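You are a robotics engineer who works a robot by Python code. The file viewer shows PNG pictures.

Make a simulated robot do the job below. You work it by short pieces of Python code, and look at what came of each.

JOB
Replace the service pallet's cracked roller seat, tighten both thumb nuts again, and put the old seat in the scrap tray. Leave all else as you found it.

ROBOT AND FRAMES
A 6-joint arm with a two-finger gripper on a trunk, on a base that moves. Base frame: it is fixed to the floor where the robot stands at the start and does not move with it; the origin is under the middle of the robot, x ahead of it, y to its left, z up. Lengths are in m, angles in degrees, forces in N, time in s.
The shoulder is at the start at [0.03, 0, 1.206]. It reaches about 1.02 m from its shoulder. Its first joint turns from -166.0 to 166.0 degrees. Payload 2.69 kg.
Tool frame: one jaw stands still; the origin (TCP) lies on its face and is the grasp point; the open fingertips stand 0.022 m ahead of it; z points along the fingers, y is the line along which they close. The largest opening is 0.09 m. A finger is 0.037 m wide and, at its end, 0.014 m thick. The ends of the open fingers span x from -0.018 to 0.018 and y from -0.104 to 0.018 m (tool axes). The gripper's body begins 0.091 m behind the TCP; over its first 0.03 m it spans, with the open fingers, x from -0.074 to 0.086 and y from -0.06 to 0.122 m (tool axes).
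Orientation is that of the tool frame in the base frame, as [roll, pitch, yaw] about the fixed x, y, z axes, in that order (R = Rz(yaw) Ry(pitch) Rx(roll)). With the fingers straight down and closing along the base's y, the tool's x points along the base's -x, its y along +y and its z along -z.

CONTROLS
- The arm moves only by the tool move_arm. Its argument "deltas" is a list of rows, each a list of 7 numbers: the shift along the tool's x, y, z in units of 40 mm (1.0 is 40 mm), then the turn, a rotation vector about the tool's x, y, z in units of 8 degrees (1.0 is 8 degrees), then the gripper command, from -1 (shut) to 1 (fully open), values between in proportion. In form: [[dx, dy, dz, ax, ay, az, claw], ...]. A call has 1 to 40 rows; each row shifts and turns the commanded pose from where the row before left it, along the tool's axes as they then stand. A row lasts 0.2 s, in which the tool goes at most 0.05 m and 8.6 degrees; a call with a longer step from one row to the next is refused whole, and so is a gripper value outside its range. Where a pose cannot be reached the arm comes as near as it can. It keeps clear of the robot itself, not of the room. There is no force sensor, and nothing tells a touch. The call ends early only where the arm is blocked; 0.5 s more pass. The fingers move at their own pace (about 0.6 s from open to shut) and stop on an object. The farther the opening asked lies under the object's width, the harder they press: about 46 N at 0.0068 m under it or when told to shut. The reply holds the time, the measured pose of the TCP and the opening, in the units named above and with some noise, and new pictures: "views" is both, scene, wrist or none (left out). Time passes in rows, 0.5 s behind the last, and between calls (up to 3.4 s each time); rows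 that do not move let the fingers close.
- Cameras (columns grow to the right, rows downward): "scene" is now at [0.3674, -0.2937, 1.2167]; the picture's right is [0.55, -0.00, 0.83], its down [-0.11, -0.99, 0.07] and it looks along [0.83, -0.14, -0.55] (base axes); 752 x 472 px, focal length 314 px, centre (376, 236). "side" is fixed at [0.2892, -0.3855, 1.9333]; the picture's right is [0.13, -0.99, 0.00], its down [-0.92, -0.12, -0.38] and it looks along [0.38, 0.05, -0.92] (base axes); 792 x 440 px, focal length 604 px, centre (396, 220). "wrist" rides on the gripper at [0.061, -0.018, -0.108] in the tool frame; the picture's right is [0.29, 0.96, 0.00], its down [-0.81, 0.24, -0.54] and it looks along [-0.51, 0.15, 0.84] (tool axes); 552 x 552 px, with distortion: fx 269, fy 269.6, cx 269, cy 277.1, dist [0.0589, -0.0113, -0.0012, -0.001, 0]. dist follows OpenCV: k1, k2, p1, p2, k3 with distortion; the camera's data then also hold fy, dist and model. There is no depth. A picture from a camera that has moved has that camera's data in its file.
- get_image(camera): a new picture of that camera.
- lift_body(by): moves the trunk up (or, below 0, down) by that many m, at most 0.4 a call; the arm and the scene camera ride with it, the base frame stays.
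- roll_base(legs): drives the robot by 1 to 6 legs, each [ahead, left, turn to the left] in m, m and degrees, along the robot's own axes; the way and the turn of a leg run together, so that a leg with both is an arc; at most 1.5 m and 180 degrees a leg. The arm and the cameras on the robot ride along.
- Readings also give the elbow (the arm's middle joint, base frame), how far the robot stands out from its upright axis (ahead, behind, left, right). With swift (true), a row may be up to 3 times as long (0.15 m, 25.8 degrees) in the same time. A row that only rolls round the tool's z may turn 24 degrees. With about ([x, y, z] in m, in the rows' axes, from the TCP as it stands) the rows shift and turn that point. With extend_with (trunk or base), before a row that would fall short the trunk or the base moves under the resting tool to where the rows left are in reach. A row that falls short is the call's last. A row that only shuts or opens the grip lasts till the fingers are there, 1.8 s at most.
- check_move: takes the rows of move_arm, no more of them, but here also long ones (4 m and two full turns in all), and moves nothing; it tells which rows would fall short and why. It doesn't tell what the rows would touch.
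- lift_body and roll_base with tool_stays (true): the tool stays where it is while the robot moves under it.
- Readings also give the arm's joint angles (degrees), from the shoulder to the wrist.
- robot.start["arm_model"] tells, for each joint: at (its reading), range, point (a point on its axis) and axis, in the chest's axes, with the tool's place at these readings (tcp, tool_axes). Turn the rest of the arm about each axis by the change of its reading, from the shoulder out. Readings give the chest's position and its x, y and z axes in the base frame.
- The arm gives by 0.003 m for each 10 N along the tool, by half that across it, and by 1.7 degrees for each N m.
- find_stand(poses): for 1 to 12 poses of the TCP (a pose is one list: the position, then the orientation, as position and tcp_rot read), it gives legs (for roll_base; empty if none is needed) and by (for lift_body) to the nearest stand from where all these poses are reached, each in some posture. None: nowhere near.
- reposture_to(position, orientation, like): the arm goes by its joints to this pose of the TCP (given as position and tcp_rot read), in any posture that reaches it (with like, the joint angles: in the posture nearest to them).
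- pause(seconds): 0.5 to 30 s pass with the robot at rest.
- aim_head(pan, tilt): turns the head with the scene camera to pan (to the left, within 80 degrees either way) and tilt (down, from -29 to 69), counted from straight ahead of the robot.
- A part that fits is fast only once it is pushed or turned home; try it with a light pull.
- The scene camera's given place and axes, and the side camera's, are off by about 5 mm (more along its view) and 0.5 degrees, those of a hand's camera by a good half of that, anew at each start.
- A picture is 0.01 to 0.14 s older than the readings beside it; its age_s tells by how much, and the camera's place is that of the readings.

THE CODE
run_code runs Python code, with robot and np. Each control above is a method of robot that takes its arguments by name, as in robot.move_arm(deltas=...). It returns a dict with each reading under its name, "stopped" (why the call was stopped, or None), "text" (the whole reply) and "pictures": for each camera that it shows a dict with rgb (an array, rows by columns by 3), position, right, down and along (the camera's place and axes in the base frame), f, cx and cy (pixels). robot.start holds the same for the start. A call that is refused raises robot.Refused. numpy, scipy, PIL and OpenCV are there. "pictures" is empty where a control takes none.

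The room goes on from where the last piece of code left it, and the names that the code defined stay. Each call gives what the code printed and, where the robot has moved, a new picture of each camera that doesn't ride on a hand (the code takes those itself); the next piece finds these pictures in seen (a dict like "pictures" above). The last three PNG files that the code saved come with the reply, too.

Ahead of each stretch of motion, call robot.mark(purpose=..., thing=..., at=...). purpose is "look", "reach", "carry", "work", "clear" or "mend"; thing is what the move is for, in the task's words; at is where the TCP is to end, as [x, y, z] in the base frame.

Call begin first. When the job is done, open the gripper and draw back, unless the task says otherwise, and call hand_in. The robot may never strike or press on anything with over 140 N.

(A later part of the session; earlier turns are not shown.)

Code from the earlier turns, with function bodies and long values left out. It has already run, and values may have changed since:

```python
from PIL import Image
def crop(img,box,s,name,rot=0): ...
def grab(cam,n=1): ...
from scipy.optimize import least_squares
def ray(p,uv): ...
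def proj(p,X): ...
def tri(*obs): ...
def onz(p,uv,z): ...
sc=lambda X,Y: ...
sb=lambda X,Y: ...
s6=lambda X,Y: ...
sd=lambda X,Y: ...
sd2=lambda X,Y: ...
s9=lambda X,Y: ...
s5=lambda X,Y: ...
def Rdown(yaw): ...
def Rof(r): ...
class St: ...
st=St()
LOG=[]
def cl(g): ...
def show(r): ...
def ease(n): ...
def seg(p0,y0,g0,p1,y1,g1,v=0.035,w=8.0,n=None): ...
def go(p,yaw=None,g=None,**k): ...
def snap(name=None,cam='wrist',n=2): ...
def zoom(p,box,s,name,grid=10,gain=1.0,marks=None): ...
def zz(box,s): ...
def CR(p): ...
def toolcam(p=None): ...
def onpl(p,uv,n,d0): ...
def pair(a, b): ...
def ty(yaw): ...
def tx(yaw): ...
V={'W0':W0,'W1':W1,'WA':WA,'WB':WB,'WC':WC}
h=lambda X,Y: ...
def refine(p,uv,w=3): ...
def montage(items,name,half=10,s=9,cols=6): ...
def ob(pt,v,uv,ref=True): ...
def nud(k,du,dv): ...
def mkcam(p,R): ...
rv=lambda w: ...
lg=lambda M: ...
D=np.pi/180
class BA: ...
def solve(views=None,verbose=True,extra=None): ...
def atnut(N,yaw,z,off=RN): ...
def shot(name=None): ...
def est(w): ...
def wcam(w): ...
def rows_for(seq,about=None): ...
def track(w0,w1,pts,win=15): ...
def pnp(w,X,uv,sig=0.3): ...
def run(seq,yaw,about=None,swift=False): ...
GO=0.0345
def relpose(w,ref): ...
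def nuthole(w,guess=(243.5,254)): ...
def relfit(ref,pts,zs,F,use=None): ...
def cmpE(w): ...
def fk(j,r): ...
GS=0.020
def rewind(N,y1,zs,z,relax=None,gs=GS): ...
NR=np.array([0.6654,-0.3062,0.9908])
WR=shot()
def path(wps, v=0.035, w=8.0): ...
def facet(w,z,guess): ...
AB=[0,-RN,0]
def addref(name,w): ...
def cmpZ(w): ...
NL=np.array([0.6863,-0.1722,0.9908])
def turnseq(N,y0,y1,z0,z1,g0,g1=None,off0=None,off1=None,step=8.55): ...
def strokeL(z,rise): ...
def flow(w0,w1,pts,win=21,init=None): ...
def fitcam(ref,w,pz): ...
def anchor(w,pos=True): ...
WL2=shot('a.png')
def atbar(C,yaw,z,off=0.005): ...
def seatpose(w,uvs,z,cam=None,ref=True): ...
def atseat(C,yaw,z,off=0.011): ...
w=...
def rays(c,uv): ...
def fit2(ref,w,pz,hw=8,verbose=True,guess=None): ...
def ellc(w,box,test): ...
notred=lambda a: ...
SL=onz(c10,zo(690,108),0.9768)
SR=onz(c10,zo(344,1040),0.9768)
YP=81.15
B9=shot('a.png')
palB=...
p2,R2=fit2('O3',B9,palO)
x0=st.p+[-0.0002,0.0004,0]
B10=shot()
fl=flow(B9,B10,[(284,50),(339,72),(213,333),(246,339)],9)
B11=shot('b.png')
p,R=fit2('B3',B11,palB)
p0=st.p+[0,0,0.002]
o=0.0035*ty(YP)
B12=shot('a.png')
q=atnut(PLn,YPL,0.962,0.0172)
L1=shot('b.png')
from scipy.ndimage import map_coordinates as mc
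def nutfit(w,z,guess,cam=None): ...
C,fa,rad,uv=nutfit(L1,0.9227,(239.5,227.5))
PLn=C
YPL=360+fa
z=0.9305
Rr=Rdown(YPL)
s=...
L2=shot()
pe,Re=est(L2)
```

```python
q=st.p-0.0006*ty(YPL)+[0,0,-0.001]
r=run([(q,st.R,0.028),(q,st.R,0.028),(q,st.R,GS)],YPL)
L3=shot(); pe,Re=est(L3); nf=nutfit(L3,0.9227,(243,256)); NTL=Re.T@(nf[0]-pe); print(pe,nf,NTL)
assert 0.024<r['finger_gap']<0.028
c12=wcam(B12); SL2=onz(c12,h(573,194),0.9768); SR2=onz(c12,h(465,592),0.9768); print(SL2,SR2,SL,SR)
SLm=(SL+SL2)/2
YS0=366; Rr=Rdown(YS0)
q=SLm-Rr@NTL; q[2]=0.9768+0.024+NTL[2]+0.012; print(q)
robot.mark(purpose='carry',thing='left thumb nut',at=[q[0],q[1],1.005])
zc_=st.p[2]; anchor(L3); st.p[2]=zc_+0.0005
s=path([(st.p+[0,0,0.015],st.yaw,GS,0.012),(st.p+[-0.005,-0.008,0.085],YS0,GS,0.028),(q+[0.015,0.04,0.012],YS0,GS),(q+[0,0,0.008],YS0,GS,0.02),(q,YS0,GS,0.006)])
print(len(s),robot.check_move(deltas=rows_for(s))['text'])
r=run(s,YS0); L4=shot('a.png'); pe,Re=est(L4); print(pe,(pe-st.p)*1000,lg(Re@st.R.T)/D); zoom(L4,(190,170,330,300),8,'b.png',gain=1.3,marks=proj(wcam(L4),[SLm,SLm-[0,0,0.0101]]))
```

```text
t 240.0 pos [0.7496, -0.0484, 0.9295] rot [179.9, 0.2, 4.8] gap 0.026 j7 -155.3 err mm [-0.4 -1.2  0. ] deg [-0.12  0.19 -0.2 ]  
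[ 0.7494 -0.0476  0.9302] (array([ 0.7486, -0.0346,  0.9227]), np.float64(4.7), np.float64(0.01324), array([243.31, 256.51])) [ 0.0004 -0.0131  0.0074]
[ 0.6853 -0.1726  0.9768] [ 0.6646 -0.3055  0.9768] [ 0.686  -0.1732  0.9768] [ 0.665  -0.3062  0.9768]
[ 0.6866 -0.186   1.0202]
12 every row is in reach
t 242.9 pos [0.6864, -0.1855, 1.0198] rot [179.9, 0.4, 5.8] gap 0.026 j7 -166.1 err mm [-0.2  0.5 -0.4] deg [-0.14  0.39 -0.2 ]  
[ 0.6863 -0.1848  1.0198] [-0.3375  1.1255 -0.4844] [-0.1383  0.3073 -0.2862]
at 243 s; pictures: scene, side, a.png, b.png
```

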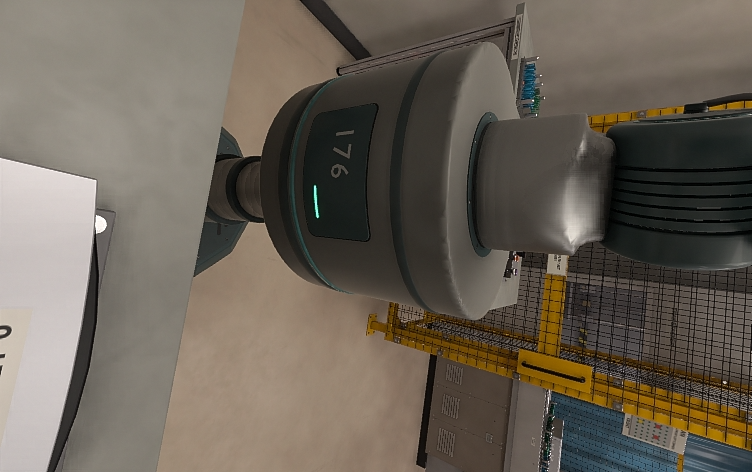

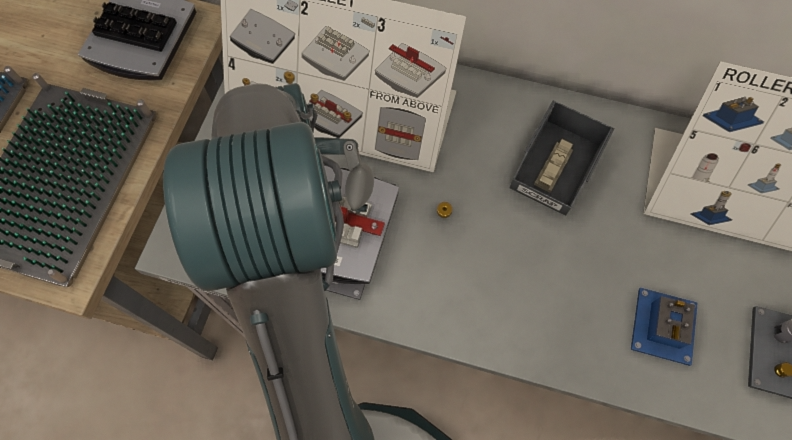

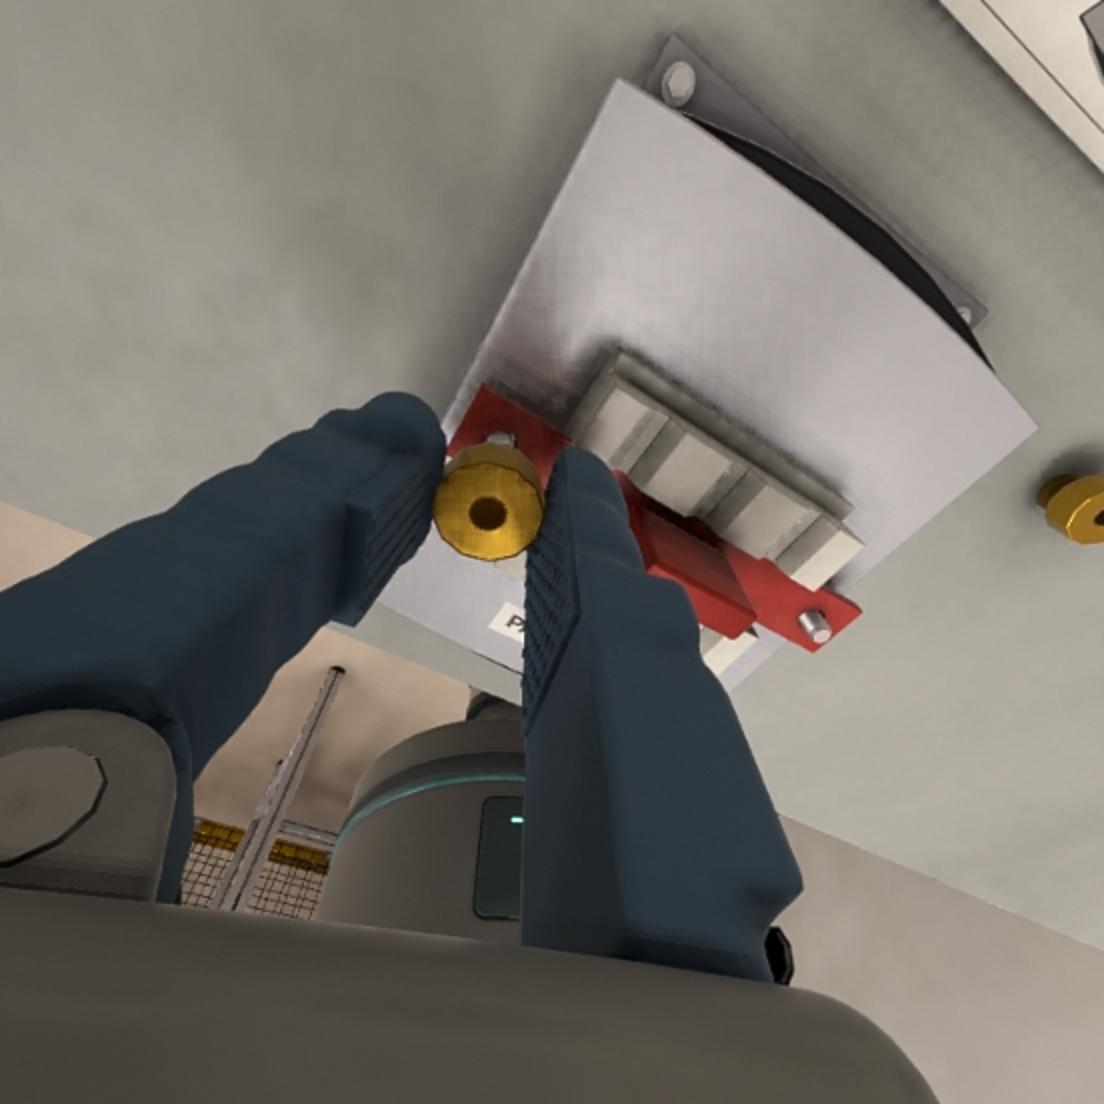

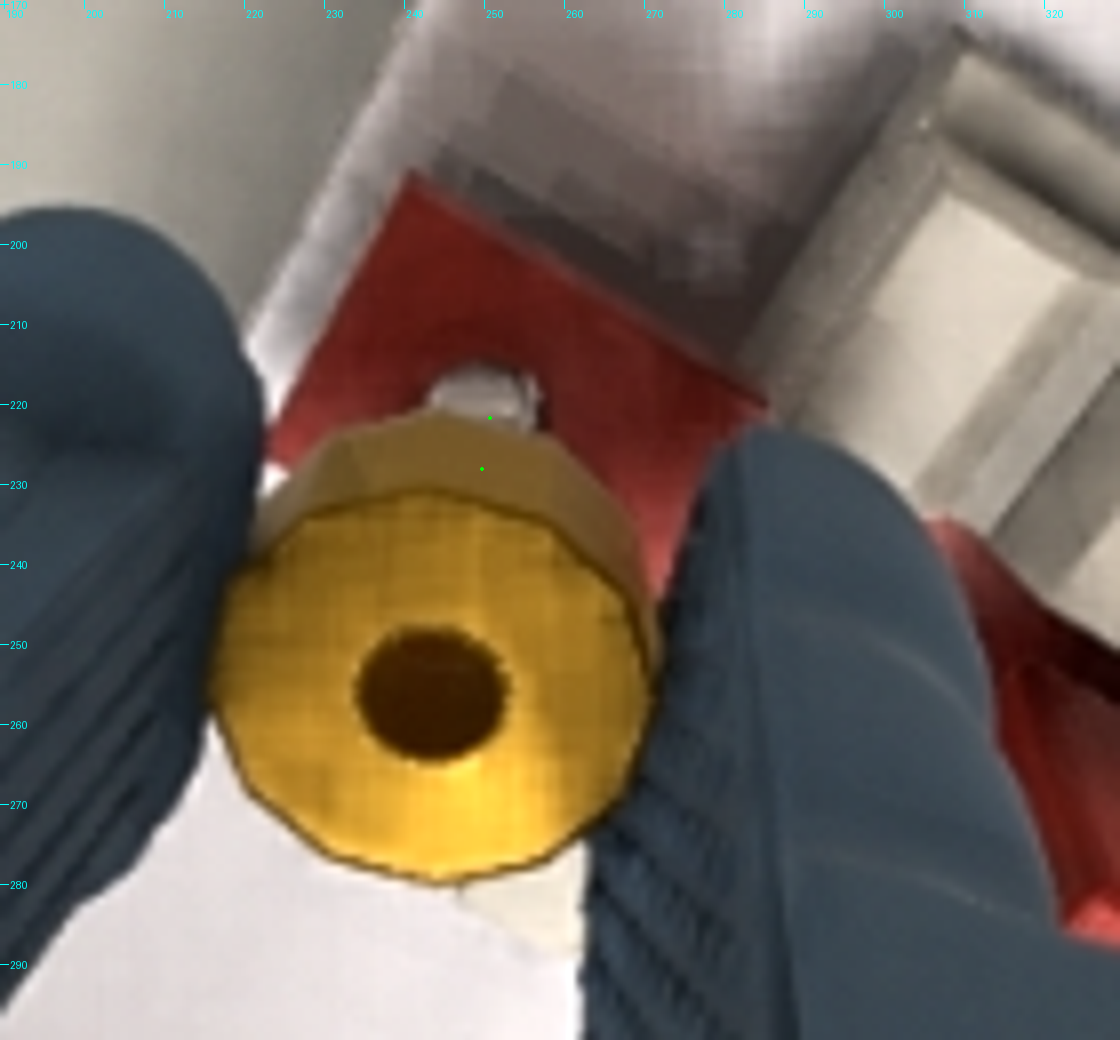

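```python
import inspect
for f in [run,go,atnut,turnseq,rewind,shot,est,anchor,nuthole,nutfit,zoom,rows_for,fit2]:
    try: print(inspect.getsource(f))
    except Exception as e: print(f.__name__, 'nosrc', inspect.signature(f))
print(st.p, st.yaw, st.g, NL, NR, SLm, NTL)
w=shot('L5'); print(est(w)[0]); print(nuthole(w))
```

```text
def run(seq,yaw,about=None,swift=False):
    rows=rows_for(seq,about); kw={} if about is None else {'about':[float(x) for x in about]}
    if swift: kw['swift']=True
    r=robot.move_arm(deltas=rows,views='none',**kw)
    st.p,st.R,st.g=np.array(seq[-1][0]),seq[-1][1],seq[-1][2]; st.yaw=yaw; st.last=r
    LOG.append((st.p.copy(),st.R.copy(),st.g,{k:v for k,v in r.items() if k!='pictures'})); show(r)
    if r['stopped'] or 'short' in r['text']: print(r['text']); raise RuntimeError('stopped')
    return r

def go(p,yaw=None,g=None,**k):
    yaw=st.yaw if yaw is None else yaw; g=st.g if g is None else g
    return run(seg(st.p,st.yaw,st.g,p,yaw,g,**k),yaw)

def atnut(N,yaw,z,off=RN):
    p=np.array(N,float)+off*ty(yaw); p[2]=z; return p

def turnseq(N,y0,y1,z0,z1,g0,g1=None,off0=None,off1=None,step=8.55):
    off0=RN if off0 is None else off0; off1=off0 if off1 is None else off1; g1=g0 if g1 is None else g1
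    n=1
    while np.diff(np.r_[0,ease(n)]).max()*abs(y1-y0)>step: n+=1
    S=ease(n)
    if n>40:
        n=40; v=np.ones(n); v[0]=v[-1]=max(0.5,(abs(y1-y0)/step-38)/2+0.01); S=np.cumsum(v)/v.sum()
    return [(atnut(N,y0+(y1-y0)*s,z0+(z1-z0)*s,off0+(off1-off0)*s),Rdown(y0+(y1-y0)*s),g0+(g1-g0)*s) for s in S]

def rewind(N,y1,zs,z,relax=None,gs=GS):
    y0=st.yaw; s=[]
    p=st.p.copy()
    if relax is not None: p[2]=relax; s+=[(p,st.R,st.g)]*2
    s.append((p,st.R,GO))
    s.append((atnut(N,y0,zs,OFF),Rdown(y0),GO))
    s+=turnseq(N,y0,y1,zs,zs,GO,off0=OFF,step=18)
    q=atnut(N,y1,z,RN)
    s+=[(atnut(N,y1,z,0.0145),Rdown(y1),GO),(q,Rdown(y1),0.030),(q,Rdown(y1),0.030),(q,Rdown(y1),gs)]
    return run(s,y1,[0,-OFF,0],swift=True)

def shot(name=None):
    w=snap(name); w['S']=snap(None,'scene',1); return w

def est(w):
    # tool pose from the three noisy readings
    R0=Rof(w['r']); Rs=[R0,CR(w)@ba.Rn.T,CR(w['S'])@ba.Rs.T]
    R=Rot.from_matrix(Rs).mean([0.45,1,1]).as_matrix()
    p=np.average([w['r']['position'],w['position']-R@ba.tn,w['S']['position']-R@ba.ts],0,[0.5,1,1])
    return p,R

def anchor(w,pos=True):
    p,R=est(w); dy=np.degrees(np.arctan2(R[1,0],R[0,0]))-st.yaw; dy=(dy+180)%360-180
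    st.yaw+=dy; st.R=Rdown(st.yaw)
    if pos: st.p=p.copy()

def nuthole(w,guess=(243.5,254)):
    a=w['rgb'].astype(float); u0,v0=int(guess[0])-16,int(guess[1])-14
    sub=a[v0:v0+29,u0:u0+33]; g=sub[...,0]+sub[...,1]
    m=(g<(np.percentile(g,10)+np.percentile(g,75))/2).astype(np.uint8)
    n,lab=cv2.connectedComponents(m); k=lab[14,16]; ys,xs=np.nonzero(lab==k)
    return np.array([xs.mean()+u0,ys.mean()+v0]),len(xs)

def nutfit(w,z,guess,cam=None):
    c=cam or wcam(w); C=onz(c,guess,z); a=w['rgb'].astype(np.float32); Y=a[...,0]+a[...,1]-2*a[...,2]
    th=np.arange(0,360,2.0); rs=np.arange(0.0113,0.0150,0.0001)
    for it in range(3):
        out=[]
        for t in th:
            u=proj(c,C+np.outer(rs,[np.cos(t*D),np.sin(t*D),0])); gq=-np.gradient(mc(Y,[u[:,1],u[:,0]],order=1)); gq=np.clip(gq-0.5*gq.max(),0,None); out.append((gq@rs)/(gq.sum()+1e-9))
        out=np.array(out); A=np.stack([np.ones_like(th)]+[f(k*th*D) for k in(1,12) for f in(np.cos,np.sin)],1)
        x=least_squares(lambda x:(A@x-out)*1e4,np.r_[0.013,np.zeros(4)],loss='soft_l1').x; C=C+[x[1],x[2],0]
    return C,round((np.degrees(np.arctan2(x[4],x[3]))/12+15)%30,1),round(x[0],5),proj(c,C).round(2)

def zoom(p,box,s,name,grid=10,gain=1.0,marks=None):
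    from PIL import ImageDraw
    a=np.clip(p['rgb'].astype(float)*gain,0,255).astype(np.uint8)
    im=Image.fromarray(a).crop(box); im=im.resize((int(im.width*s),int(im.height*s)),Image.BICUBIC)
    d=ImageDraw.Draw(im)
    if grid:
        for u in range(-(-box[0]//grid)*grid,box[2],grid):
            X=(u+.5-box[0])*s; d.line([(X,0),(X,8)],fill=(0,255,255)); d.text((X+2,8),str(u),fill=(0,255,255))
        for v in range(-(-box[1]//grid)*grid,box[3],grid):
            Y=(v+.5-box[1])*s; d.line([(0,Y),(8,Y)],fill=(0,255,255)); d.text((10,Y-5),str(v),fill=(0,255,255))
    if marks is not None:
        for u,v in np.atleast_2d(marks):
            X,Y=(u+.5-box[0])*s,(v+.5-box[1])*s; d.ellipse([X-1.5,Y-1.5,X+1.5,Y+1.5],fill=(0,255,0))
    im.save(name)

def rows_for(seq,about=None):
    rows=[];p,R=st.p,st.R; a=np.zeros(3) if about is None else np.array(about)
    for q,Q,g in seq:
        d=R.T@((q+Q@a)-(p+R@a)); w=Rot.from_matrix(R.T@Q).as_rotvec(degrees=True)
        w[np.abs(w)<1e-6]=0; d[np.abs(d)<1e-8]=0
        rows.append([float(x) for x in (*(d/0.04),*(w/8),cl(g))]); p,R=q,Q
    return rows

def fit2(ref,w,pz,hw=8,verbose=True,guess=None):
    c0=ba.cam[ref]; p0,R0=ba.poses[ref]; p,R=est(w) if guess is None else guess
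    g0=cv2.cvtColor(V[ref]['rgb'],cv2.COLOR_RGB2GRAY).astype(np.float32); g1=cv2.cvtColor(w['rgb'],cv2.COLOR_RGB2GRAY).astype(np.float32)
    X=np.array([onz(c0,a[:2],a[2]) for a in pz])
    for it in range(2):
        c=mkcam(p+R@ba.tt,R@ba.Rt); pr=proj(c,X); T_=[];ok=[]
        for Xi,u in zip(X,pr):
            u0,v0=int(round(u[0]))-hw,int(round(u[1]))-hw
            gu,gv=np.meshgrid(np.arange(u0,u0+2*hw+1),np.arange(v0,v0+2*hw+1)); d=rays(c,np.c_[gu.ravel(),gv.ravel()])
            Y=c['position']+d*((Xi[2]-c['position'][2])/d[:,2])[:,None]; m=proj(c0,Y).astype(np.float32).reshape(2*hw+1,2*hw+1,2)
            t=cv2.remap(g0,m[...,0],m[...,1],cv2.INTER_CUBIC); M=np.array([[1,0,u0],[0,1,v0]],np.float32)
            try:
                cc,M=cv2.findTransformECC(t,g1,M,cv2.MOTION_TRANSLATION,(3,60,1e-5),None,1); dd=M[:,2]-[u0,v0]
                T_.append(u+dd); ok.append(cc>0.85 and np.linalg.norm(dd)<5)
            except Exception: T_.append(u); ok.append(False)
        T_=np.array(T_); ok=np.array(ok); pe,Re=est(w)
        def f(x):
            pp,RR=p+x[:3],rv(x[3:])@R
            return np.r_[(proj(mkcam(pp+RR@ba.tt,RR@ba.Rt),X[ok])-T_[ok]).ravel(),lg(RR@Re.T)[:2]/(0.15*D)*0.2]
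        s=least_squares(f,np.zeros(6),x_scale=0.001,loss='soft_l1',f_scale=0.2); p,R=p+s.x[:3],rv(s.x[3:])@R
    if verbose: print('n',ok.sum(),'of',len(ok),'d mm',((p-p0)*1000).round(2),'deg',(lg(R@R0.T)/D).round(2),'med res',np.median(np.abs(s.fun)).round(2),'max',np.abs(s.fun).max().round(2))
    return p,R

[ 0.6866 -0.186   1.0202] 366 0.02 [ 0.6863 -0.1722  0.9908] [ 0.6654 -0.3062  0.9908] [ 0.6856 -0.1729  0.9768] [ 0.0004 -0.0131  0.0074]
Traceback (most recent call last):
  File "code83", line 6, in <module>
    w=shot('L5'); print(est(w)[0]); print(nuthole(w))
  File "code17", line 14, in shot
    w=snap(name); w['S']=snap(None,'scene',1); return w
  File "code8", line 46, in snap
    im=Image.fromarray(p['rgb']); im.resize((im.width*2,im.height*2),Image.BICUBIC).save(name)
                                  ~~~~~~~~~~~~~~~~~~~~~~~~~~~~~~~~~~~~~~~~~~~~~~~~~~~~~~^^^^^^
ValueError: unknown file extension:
at 243 s; pictures: none, as the robot has not moved
```

```python
w=shot('L5.png'); V['L5']=w; p,R=est(w); print(p,(lg(R@Rdown(366).T)/D).round(2)); print(nuthole(w))
c=wcam(w); S=np.array([0.6858,-0.1725,0.9667])
print(proj(c,S), proj(c,S+[0,0,0.0101]))
print('nut top centre world', p+R@NTL)
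zoom(w,(190,180,310,300),8,'z.png',marks=[proj(c,S)])
Image.fromarray(w['S']['rgb']).save('s.png')
```

```text
[ 0.6863 -0.1848  1.0198] [-0.14  0.31 -0.29]
(array([243.41  , 256.3933]), 239)
[250.1905 221.2668] [249.2594 227.5833]
nut top centre world [ 0.6853 -0.1718  1.0123]
at 243 s; pictures: L5.png, z.png, s.png
```

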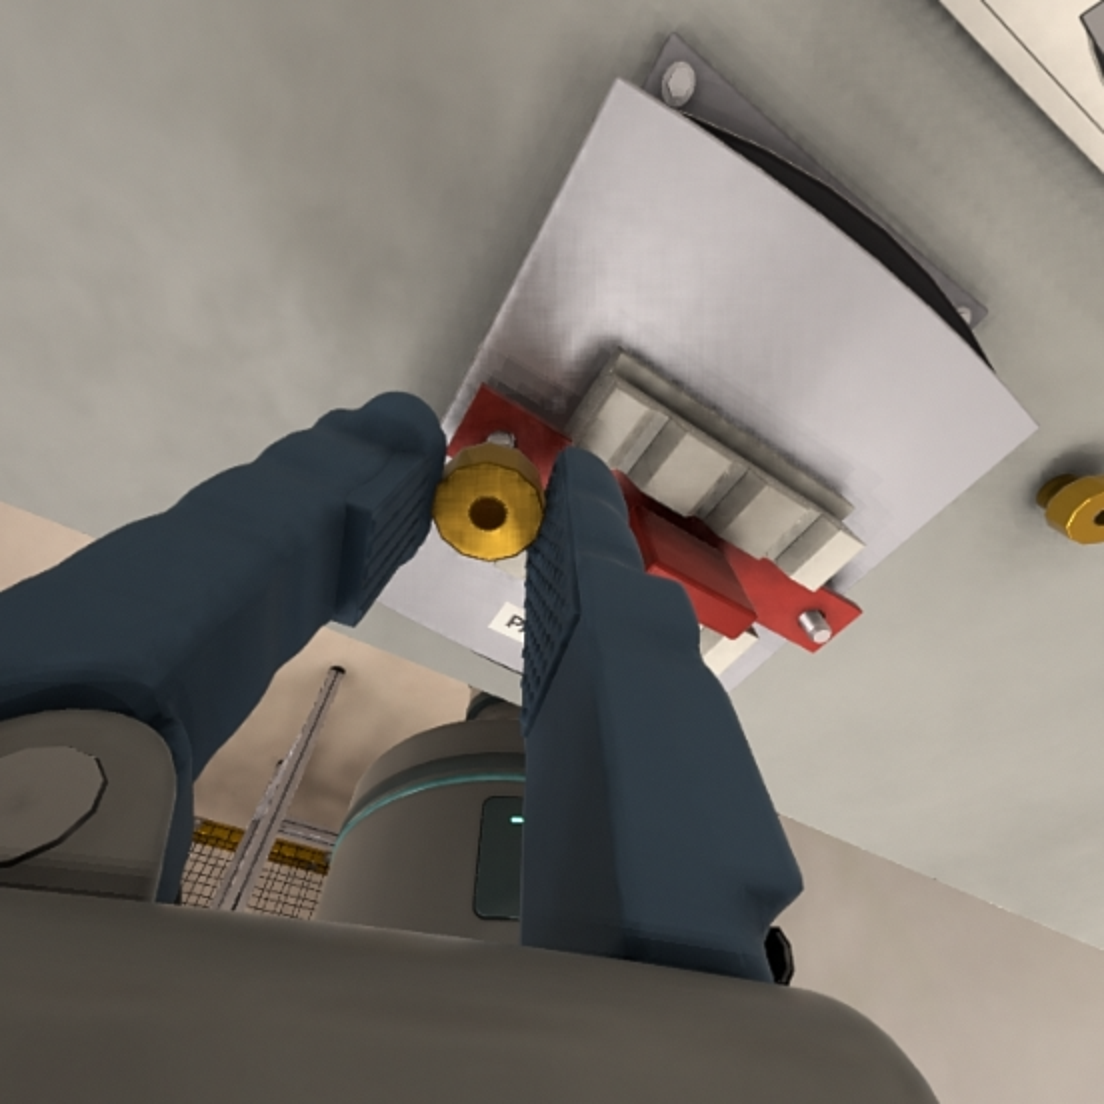

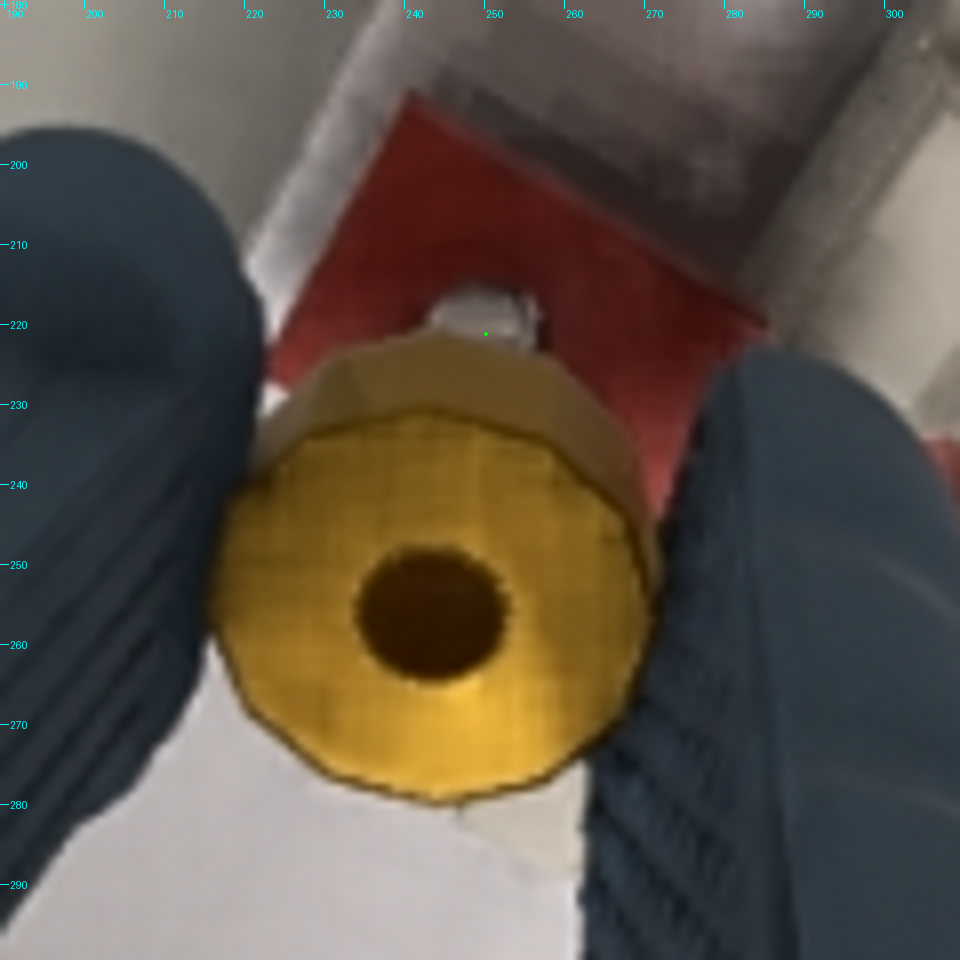

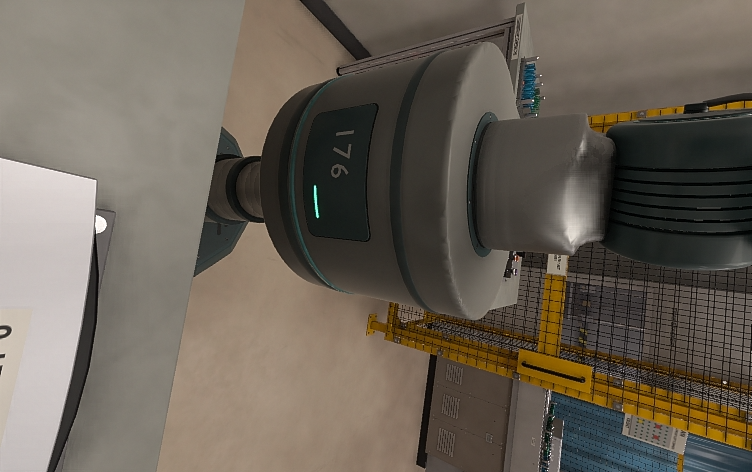

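```python
tgt=np.array([st.p[0]+0.0005,st.p[1]-0.0007,1.0040])
robot.mark(purpose='carry',thing='left thumb nut',at=[float(x) for x in tgt])
a=tgt.copy(); a[2]=1.012
s=[(st.p+(a-st.p)*f,st.R,GS) for f in (0.35,0.75,1.0)]+[(a+(tgt-a)*f,st.R,GS) for f in (0.3,0.6,0.85,1.0)]
run(s,366)
w=shot('L6.png'); V['L6']=w; p,R=est(w); print(p,(lg(R@Rdown(366).T)/D).round(2)); print(nuthole(w)); print('nut top',p+R@NTL)
try: cmpZ(w)
except Exception as e: print(e)
zoom(w,(190,170,310,290),8,'z.png')
```

```text
t 244.6 pos [0.6868, -0.1851, 1.003] rot [179.9, 0.3, 6.0] gap 0.026 j7 -166.8 err mm [-0.3  1.6 -1. ] deg [-0.13  0.29  0.  ]  
[ 0.687  -0.1851  1.004 ] [-0.15  0.26  0.08]
(array([243.352, 256.08 ]), 250)
nut top [ 0.6859 -0.1721  0.9965]
3 d mm [-0.92  1.32 -0.99] +- [1.13 0.88 2.49] deg [-0.85 -0.74  0.6 ] +- [0.52 0.78 0.13] rms 0.0
15 d mm [-0.06  0.19  2.26] +- [0.09 0.06 0.13] deg [-0.08 -0.15  0.62] +- [0.06 0.09 0.03] rms 0.46
est [ 0.687  -0.1851  1.004 ] est-cmd [-0.1485  1.5591 -0.0078] [-0.1451  0.2638  0.0784] hole [243.352 256.08 ]
nut height over first stroke end, mm 3.501278228031035
at 245 s; pictures: scene, side, L6.png, z.png
```

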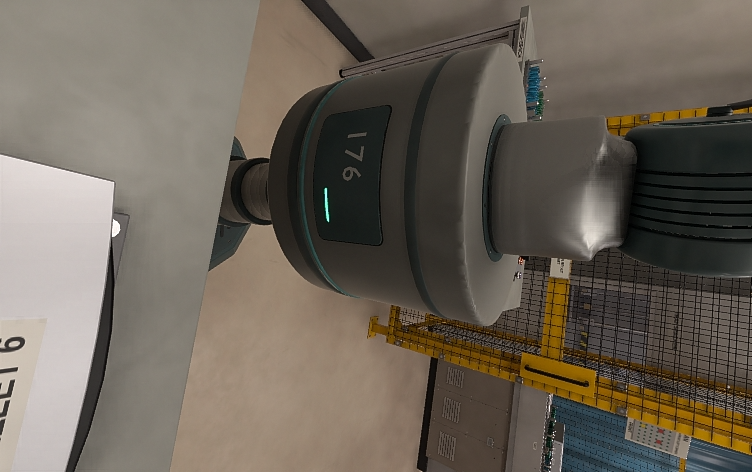

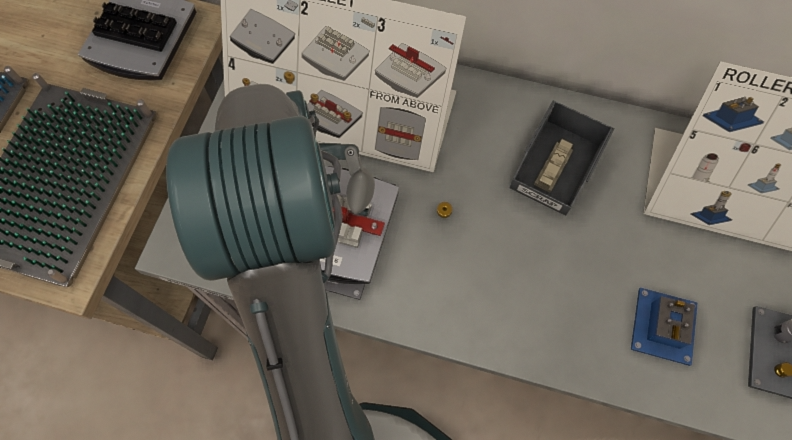

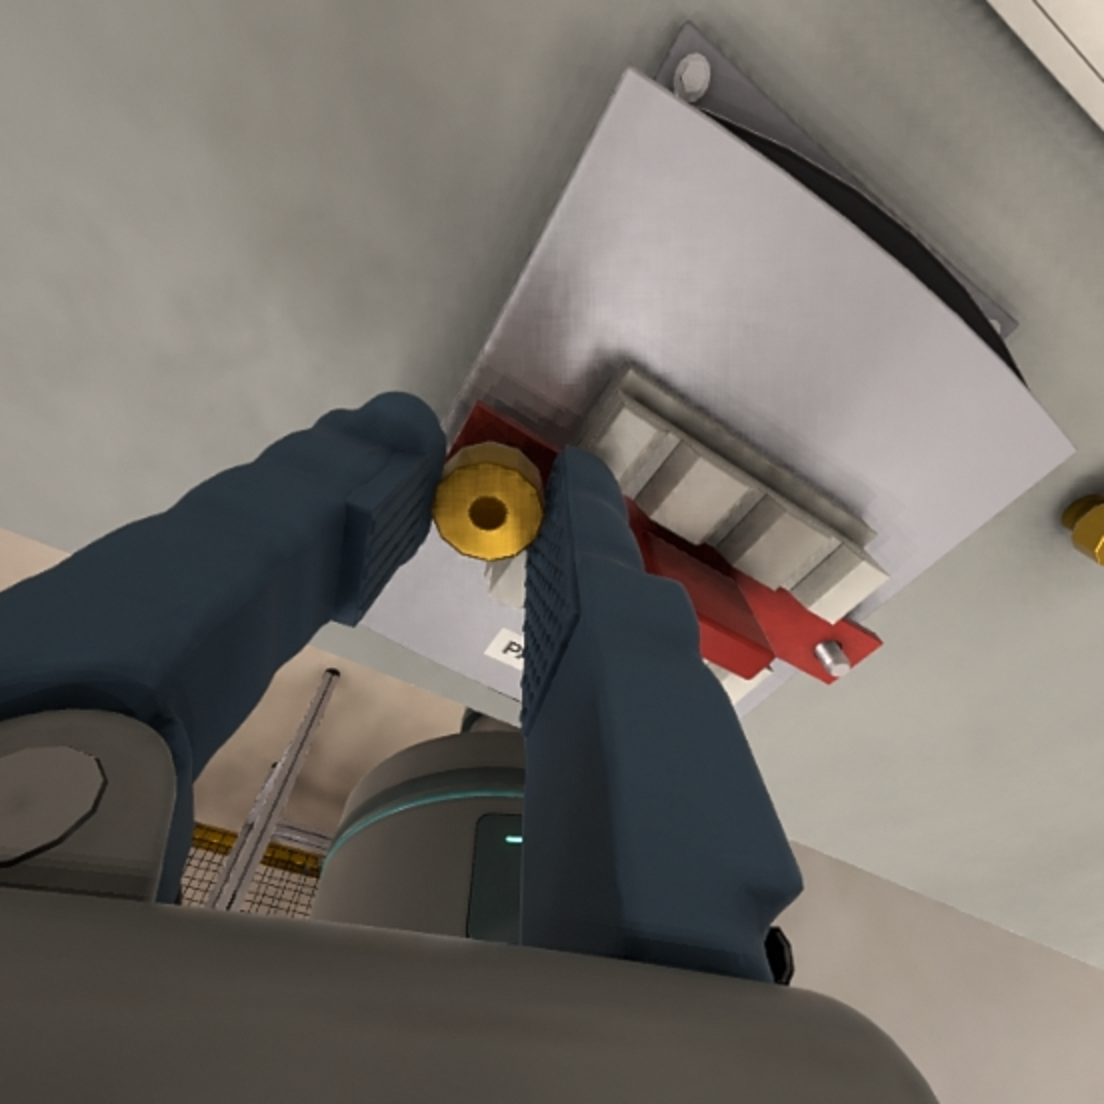

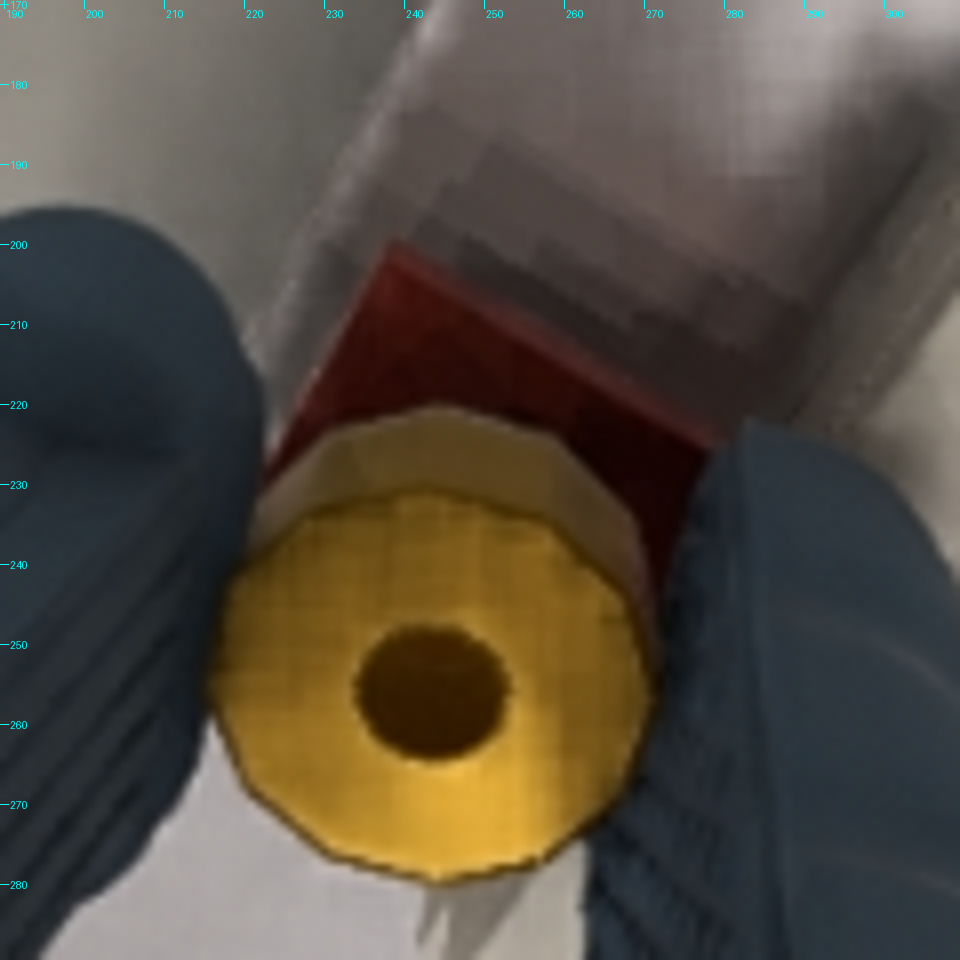

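```python
print(list(V.keys()))
for i,(p,R,g,r) in enumerate(LOG):
    yaw=np.degrees(np.arctan2(R[1,0],R[0,0]))%360
    print(i,round(r.get('time',r.get('t',0)),1) if isinstance(r.get('time',0),float) else '',p.round(4),round(yaw,1),round(g,4),((np.array(r['position'])-p)*1000).round(1),(lg(Rof(r)@R.T)/D).round(2))
print(LOG[-1][3].keys())
```

```text
['W0', 'W1', 'WA', 'WB', 'WC', 'WD', 'WE', 'WZ', 'O3', 'O2', 'O4', 'B5', 'B3', 'B6', 'L5', 'L6']
0  [ 0.615 -0.46   1.085] 125.0 0.07 [-1.6 -0.6  0. ] [ 0.03 -0.22 -0.3 ]
1  [ 0.665 -0.335  1.06 ] 70.0 0.042 [-1.2  2.4  2.1] [-0.15  0.16  0.1 ]
2  [ 0.6726 -0.324   1.03  ] 22.0 0.036 [-2.6  2.2  2.7] [ 0.04 -0.09 -0.2 ]
3  [ 0.6706 -0.318   1.0025] 22.0 0.0 [ 0.  -0.1 -0.3] [-0.32 -0.02  0.  ]
4  [ 0.6639 -0.3192  1.0045] 352.0 0.0 [-0.6  0.4 -0.4] [-0.35  0.35  0.2 ]
5  [ 0.6639 -0.3192  1.0075] 352.0 0.0 [ 1.7  0.1 -2.7] [-0.67  0.29  0.1 ]
6  [ 0.6707 -0.3184  1.0037] 22.0 0 [ 0.1 -1.2  1.8] [ 0.09  0.04 -0.  ]
7  [ 0.6706 -0.318   1.0012] 22.0 0.021 [ 0.1 -1.   2.4] [-0.43 -0.28 -0.3 ]
8  [ 0.6645 -0.3193  1.0039] 352.0 0.02 [-0.7 -0.7  0.1] [-0.27  0.24 -0.3 ]
9  [ 0.6645 -0.3193  1.0064] 352.0 0.02 [-0.7 -0.6 -2.3] [-0.28  0.14 -0.4 ]
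10  [ 0.6711 -0.3182  1.0015] 22.0 0.03 [ 1.3 -0.6  3.2] [ 0.26 -0.11 -0.1 ]
11  [ 0.6712 -0.3185  1.0025] 22.0 0.02 [ 1.  -0.  -0.2] [-0.15 -0.17 -0.1 ]
12  [ 0.6645 -0.3193  1.0069] 352.0 0.02 [-0.4  0.4 -2.2] [-0.4   0.06 -0.3 ]
13  [ 0.6645 -0.3193  1.0094] 352.0 0.02 [-0.5  0.4 -4.7] [-0.3   0.04 -0.3 ]
14  [ 0.6645 -0.3193  1.0124] 352.0 0.02 [-1.5  0.7 -5.7] [-0.59  0.09 -0.3 ]
15  [ 0.6712 -0.3185  1.0028] 22.0 0.02 [-0.6  0.8 -0.7] [-0.24 -0.2  -0.4 ]
16  [ 0.6645 -0.3193  1.0096] 352.0 0.02 [ 0.2  2.1 -4. ] [-0.55  0.38 -0.1 ]
17  [ 0.6645 -0.3193  1.0025] 352.0 0.02 [-0.5 -1.1  2.1] [ 0.04  0.3  -0.4 ]
18  [ 0.6703 -0.3184  1.0045] 22.0 0.02 [-0.8  0.6  0.1] [-0.15 -0.17 -0.4 ]
19  [ 0.6636 -0.3193  1.008 ] 352.0 0.02 [0.1 0.3 0.3] [ 0.16  0.38 -0.2 ]
20  [ 0.6636 -0.3193  1.033 ] 352.0 0.02 [-0.6  0.6 -0.1] [ 0.14  0.28 -0.4 ]
21  [ 0.7286 -0.4361  0.93  ] 330.0 0.02 [-1.  -0.7  0.4] [ 0.14  0.04 -0.4 ]
22  [ 0.7268 -0.4391  0.965 ] 330.0 0.0345 [-1.3 -0.1 -2.7] [ 0.14  0.04 -0.4 ]
23  [ 0.6965 -0.1858  1.03  ] 36.0 0.0345 [ 0.7  0.1 -0.3] [-0.08 -0.06 -0.4 ]
24  [ 0.6949 -0.1817  1.0012] 44.0 0.03 [ 0.7 -0.2 -1.8] [-0.   -0.14 -0.5 ]
25  [ 0.6878 -0.1849  1.0024] 6.0 0.02 [-0.2 -0.8 -1. ] [-0.03  0.3  -0.7 ]
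26  [ 0.6939 -0.1827  1.0015] 36.0 0.02 [-0.   0.  -1.1] [-0.3  -0.09 -0.7 ]
27  [ 0.6877 -0.1851  1.0032] 6.0 0.02 [ 0.  -0.3 -1.8] [-0.11  0.09 -0.3 ]
28  [ 0.6939 -0.1827  1.003 ] 36.0 0.02 [-0.3 -0.2 -3.1] [-0.3  -0.09 -0.8 ]
29  [ 0.6877 -0.1851  1.0021] 6.0 0.02 [-0.8 -0.2  0.2] [-0.1  -0.01 -0.7 ]
30  [ 0.6939 -0.1827  1.004 ] 36.0 0.02 [-0.1 -1.2 -2.1] [-0.08 -0.06 -0.9 ]
31  [ 0.6877 -0.1851  1.0042] 6.0 0.02 [-2.1 -1.1 -2.2] [-0.1  -0.01 -1.  ]
32  [ 0.6939 -0.1827  1.005 ] 36.0 0.02 [1.3 0.4 1.6] [-0.08 -0.06 -1.1 ]
33  [ 0.6877 -0.1851  1.011 ] 6.0 0.02 [-0.3 -1.1 -0.6] [ 0.   0.  -0.8]
34  [ 0.6877 -0.1851  1.015 ] 6.0 0.02 [ 1.  -0.1 -0.1] [ 0.02 -0.2  -1.  ]
35  [ 0.7463 -0.0477  0.9326] 6.0 0.02 [ 2.6 -1.8  1. ] [ 0.31 -0.07 -1.  ]
36  [ 0.7493 -0.0527  0.9676] 5.0 0.0345 [0.3 0.2 1.5] [ 0.3   0.03 -0.02]
37  [ 0.6847 -0.2405  1.045 ] 81.5 0.024 [-0.2 -1.  -0.9] [ 0.1  -0.01  0.  ]
38  [ 0.68   -0.2406  1.0015] 81.3 0.015 [ 0.6  0.6 -1.1] [-0.08  0.11  0.03]
39  [ 0.68   -0.2406  1.0015] 81.3 0.0 [ 0.7  0.3 -1.3] [-0.08  0.11  0.03]
40  [ 0.68   -0.2406  1.0295] 81.3 0.0 [-0.5  1.4 -0.7] [-0.07  0.21  0.03]
41  [ 0.6269 -0.0228  0.9378] 81.3 0.0 [0.1 0.5 0.9] [0.02 0.1  0.03]
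42  [ 0.6309 -0.0234  0.9698] 81.3 0.024 [-2.1  1.8  3.4] [-0.2   0.03 -0.17]
43  [ 0.6663 -0.2383  1.018 ] 81.1 0.031 [-0.5 -0.8  2. ] [0.34 0.25 0.  ]
44  [ 0.6623 -0.2369  0.9845] 81.3 0.026 [1.  0.1 0.1] [ 0.14 -0.43 -0.22]
45  [ 0.6623 -0.2369  0.9845] 81.3 0.0 [0.8 0.1 0.2] [ 0.    0.   -0.02]
46  [ 0.6623 -0.2369  0.9925] 81.3 0.0 [-0.1  1.9 -1.6] [0.05 0.3  0.08]
47  [ 0.678 -0.315  1.035] 93.0 0.0 [-0.3  0.9 -2.3] [-0.29 -0.12 -0.1 ]
48  [ 0.8489 -0.6084  1.015 ] 157.4 0.0 [-0.3  0.2 -1.9] [-0.17 -0.15 -0.2 ]
49  [ 0.8558 -0.6116  0.9348] 157.1 0.0 [-0.1  0.9  1.4] [-0.13 -0.05  0.12]
50  [ 0.857  -0.6088  1.0068] 157.1 0.031 [-0.4 -0.2  1.1] [0.13 0.05 0.02]
51  [ 0.6673 -0.4522  0.966 ] 62.1 0.032 [-0.8  0.2  1.2] [ 0.04 -0.14 -0.  ]
52  [ 0.6632 -0.4505  0.9321] 61.9 0.0 [-0.5 -1.6  0.7] [0.14 0.04 0.19]
53  [ 0.6637 -0.4496  0.9303] 62.0 0.027 [ 1.9 -1.5 11.1] [0.66 1.46 0.08]
54  [ 0.6637 -0.4496  0.9583] 62.0 0.032 [ 0.4  1.3 -1.1] [ 0.14  0.04 -0.02]
55  [ 0.6376 -0.4337  0.9298] 62.0 0.026 [ 1.5 -0.5  2.3] [-0.14 -0.04  0.07]
56  [ 0.637  -0.4334  0.9298] 62.0 0.0145 [0.8 1.  2.8] [-0.18 -0.13  0.07]
57  [ 0.6628 -0.2365  0.997 ] 81.3 0.0145 [ 0.5 -1.4 -0.9] [ 0.3  -0.05 -0.11]
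58  [ 0.6628 -0.2366  0.983 ] 81.3 0.0145 [-0.2 -0.6  2.6] [ 0.1  -0.02 -0.01]
59  [ 0.6628 -0.2366  0.981 ] 81.3 0.0145 [-0.1 -0.4  4.6] [ 0.    0.   -0.01]
60  [ 0.6652 -0.237   1.0182] 81.3 0.03 [-0.3 -2.1  0. ] [0.   0.   0.09]
61  [ 0.6306 -0.0233  0.9745] 81.2 0.023 [1.2 0.6 0.4] [-0.02 -0.1   0.01]
62  [ 0.6262 -0.0226  0.939 ] 81.2 0.0 [0.1 1.3 0.3] [ 0.1  -0.02 -0.19]
63  [ 0.6813 -0.2404  1.0235] 81.2 0.0 [-0.1 -0.5 -1.7] [ 0.11  0.08 -0.15]
64  [ 0.6814 -0.2404  1.0115] 81.2 0 [ 0.2  0.1 -0.2] [ 0.11  0.08 -0.15]
65  [ 0.6814 -0.2404  0.9995] 81.2 0 [0.5 0.1 1.2] [ 0.1  -0.02 -0.15]
66  [ 0.6848 -0.2409  1.0395] 81.2 0.026 [0.7 0.6 0.3] [ 0.02  0.1  -0.25]
67  [ 0.7494 -0.0533  0.962 ] 5.0 0.0345 [-0.9  0.  -2.4] [-0.09 -0.11  0.5 ]
68  [ 0.75   -0.0478  0.9305] 5.0 0.03 [ 0.8 -0.8  0.4] [-0.01  0.1  -0.1 ]
69  [ 0.75   -0.0472  0.9295] 5.0 0.02 [-0.4 -1.2  0. ] [-0.12  0.19 -0.2 ]
70  [ 0.6866 -0.186   1.0202] 6.0 0.02 [-0.2  0.5 -0.4] [-0.14  0.39 -0.2 ]
71  [ 0.6871 -0.1867  1.004 ] 6.0 0.02 [-0.3  1.6 -1. ] [-0.13  0.29  0.  ]
dict_keys(['stopped', 'text', 'time_s', 'position', 'tcp_rot', 'finger_gap', 'joint angles', 'elbow', "joints allow a turn about the tool's z of", 'trunk travel left (down, up)', 'robot x, y, heading', 'stands out', 'chest position', 'chest axes', 'head pan, tilt'])
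at 245 s; pictures: none, as the robot has not moved
```

```python
NL=np.array([0.6861,-0.1725,0.9908])
end=atnut(NL,36,1.0010)
robot.mark(purpose='work',thing='left thumb nut',at=[float(x) for x in end])
s=turnseq(NL,366,36,1.0024,1.0010,GS)
run(s,36,AB)
w=shot('L7.png'); V['L7']=w; p,R=est(w); print(p,(lg(R@Rdown(36).T)/D).round(2)); print(nuthole(w)); print('nut top',p+R@NTL)
zoom(w,(190,170,310,290),8,'z.png')
```

```text
t 253.0 pos [0.6932, -0.1827, 1.0025] rot [179.8, -0.2, 36.0] gap 0.026 j7 163.6 err mm [-0.5  0.3  1.5] deg [-0.04 -0.28 -0.  ]  
[ 0.6936 -0.1822  1.0028] [-0.07 -0.18  0.05]
(array([243.5948, 256.0595]), 269)
nut top [ 0.6862 -0.1715  0.9954]
at 253 s; pictures: scene, side, L7.png, z.png
```

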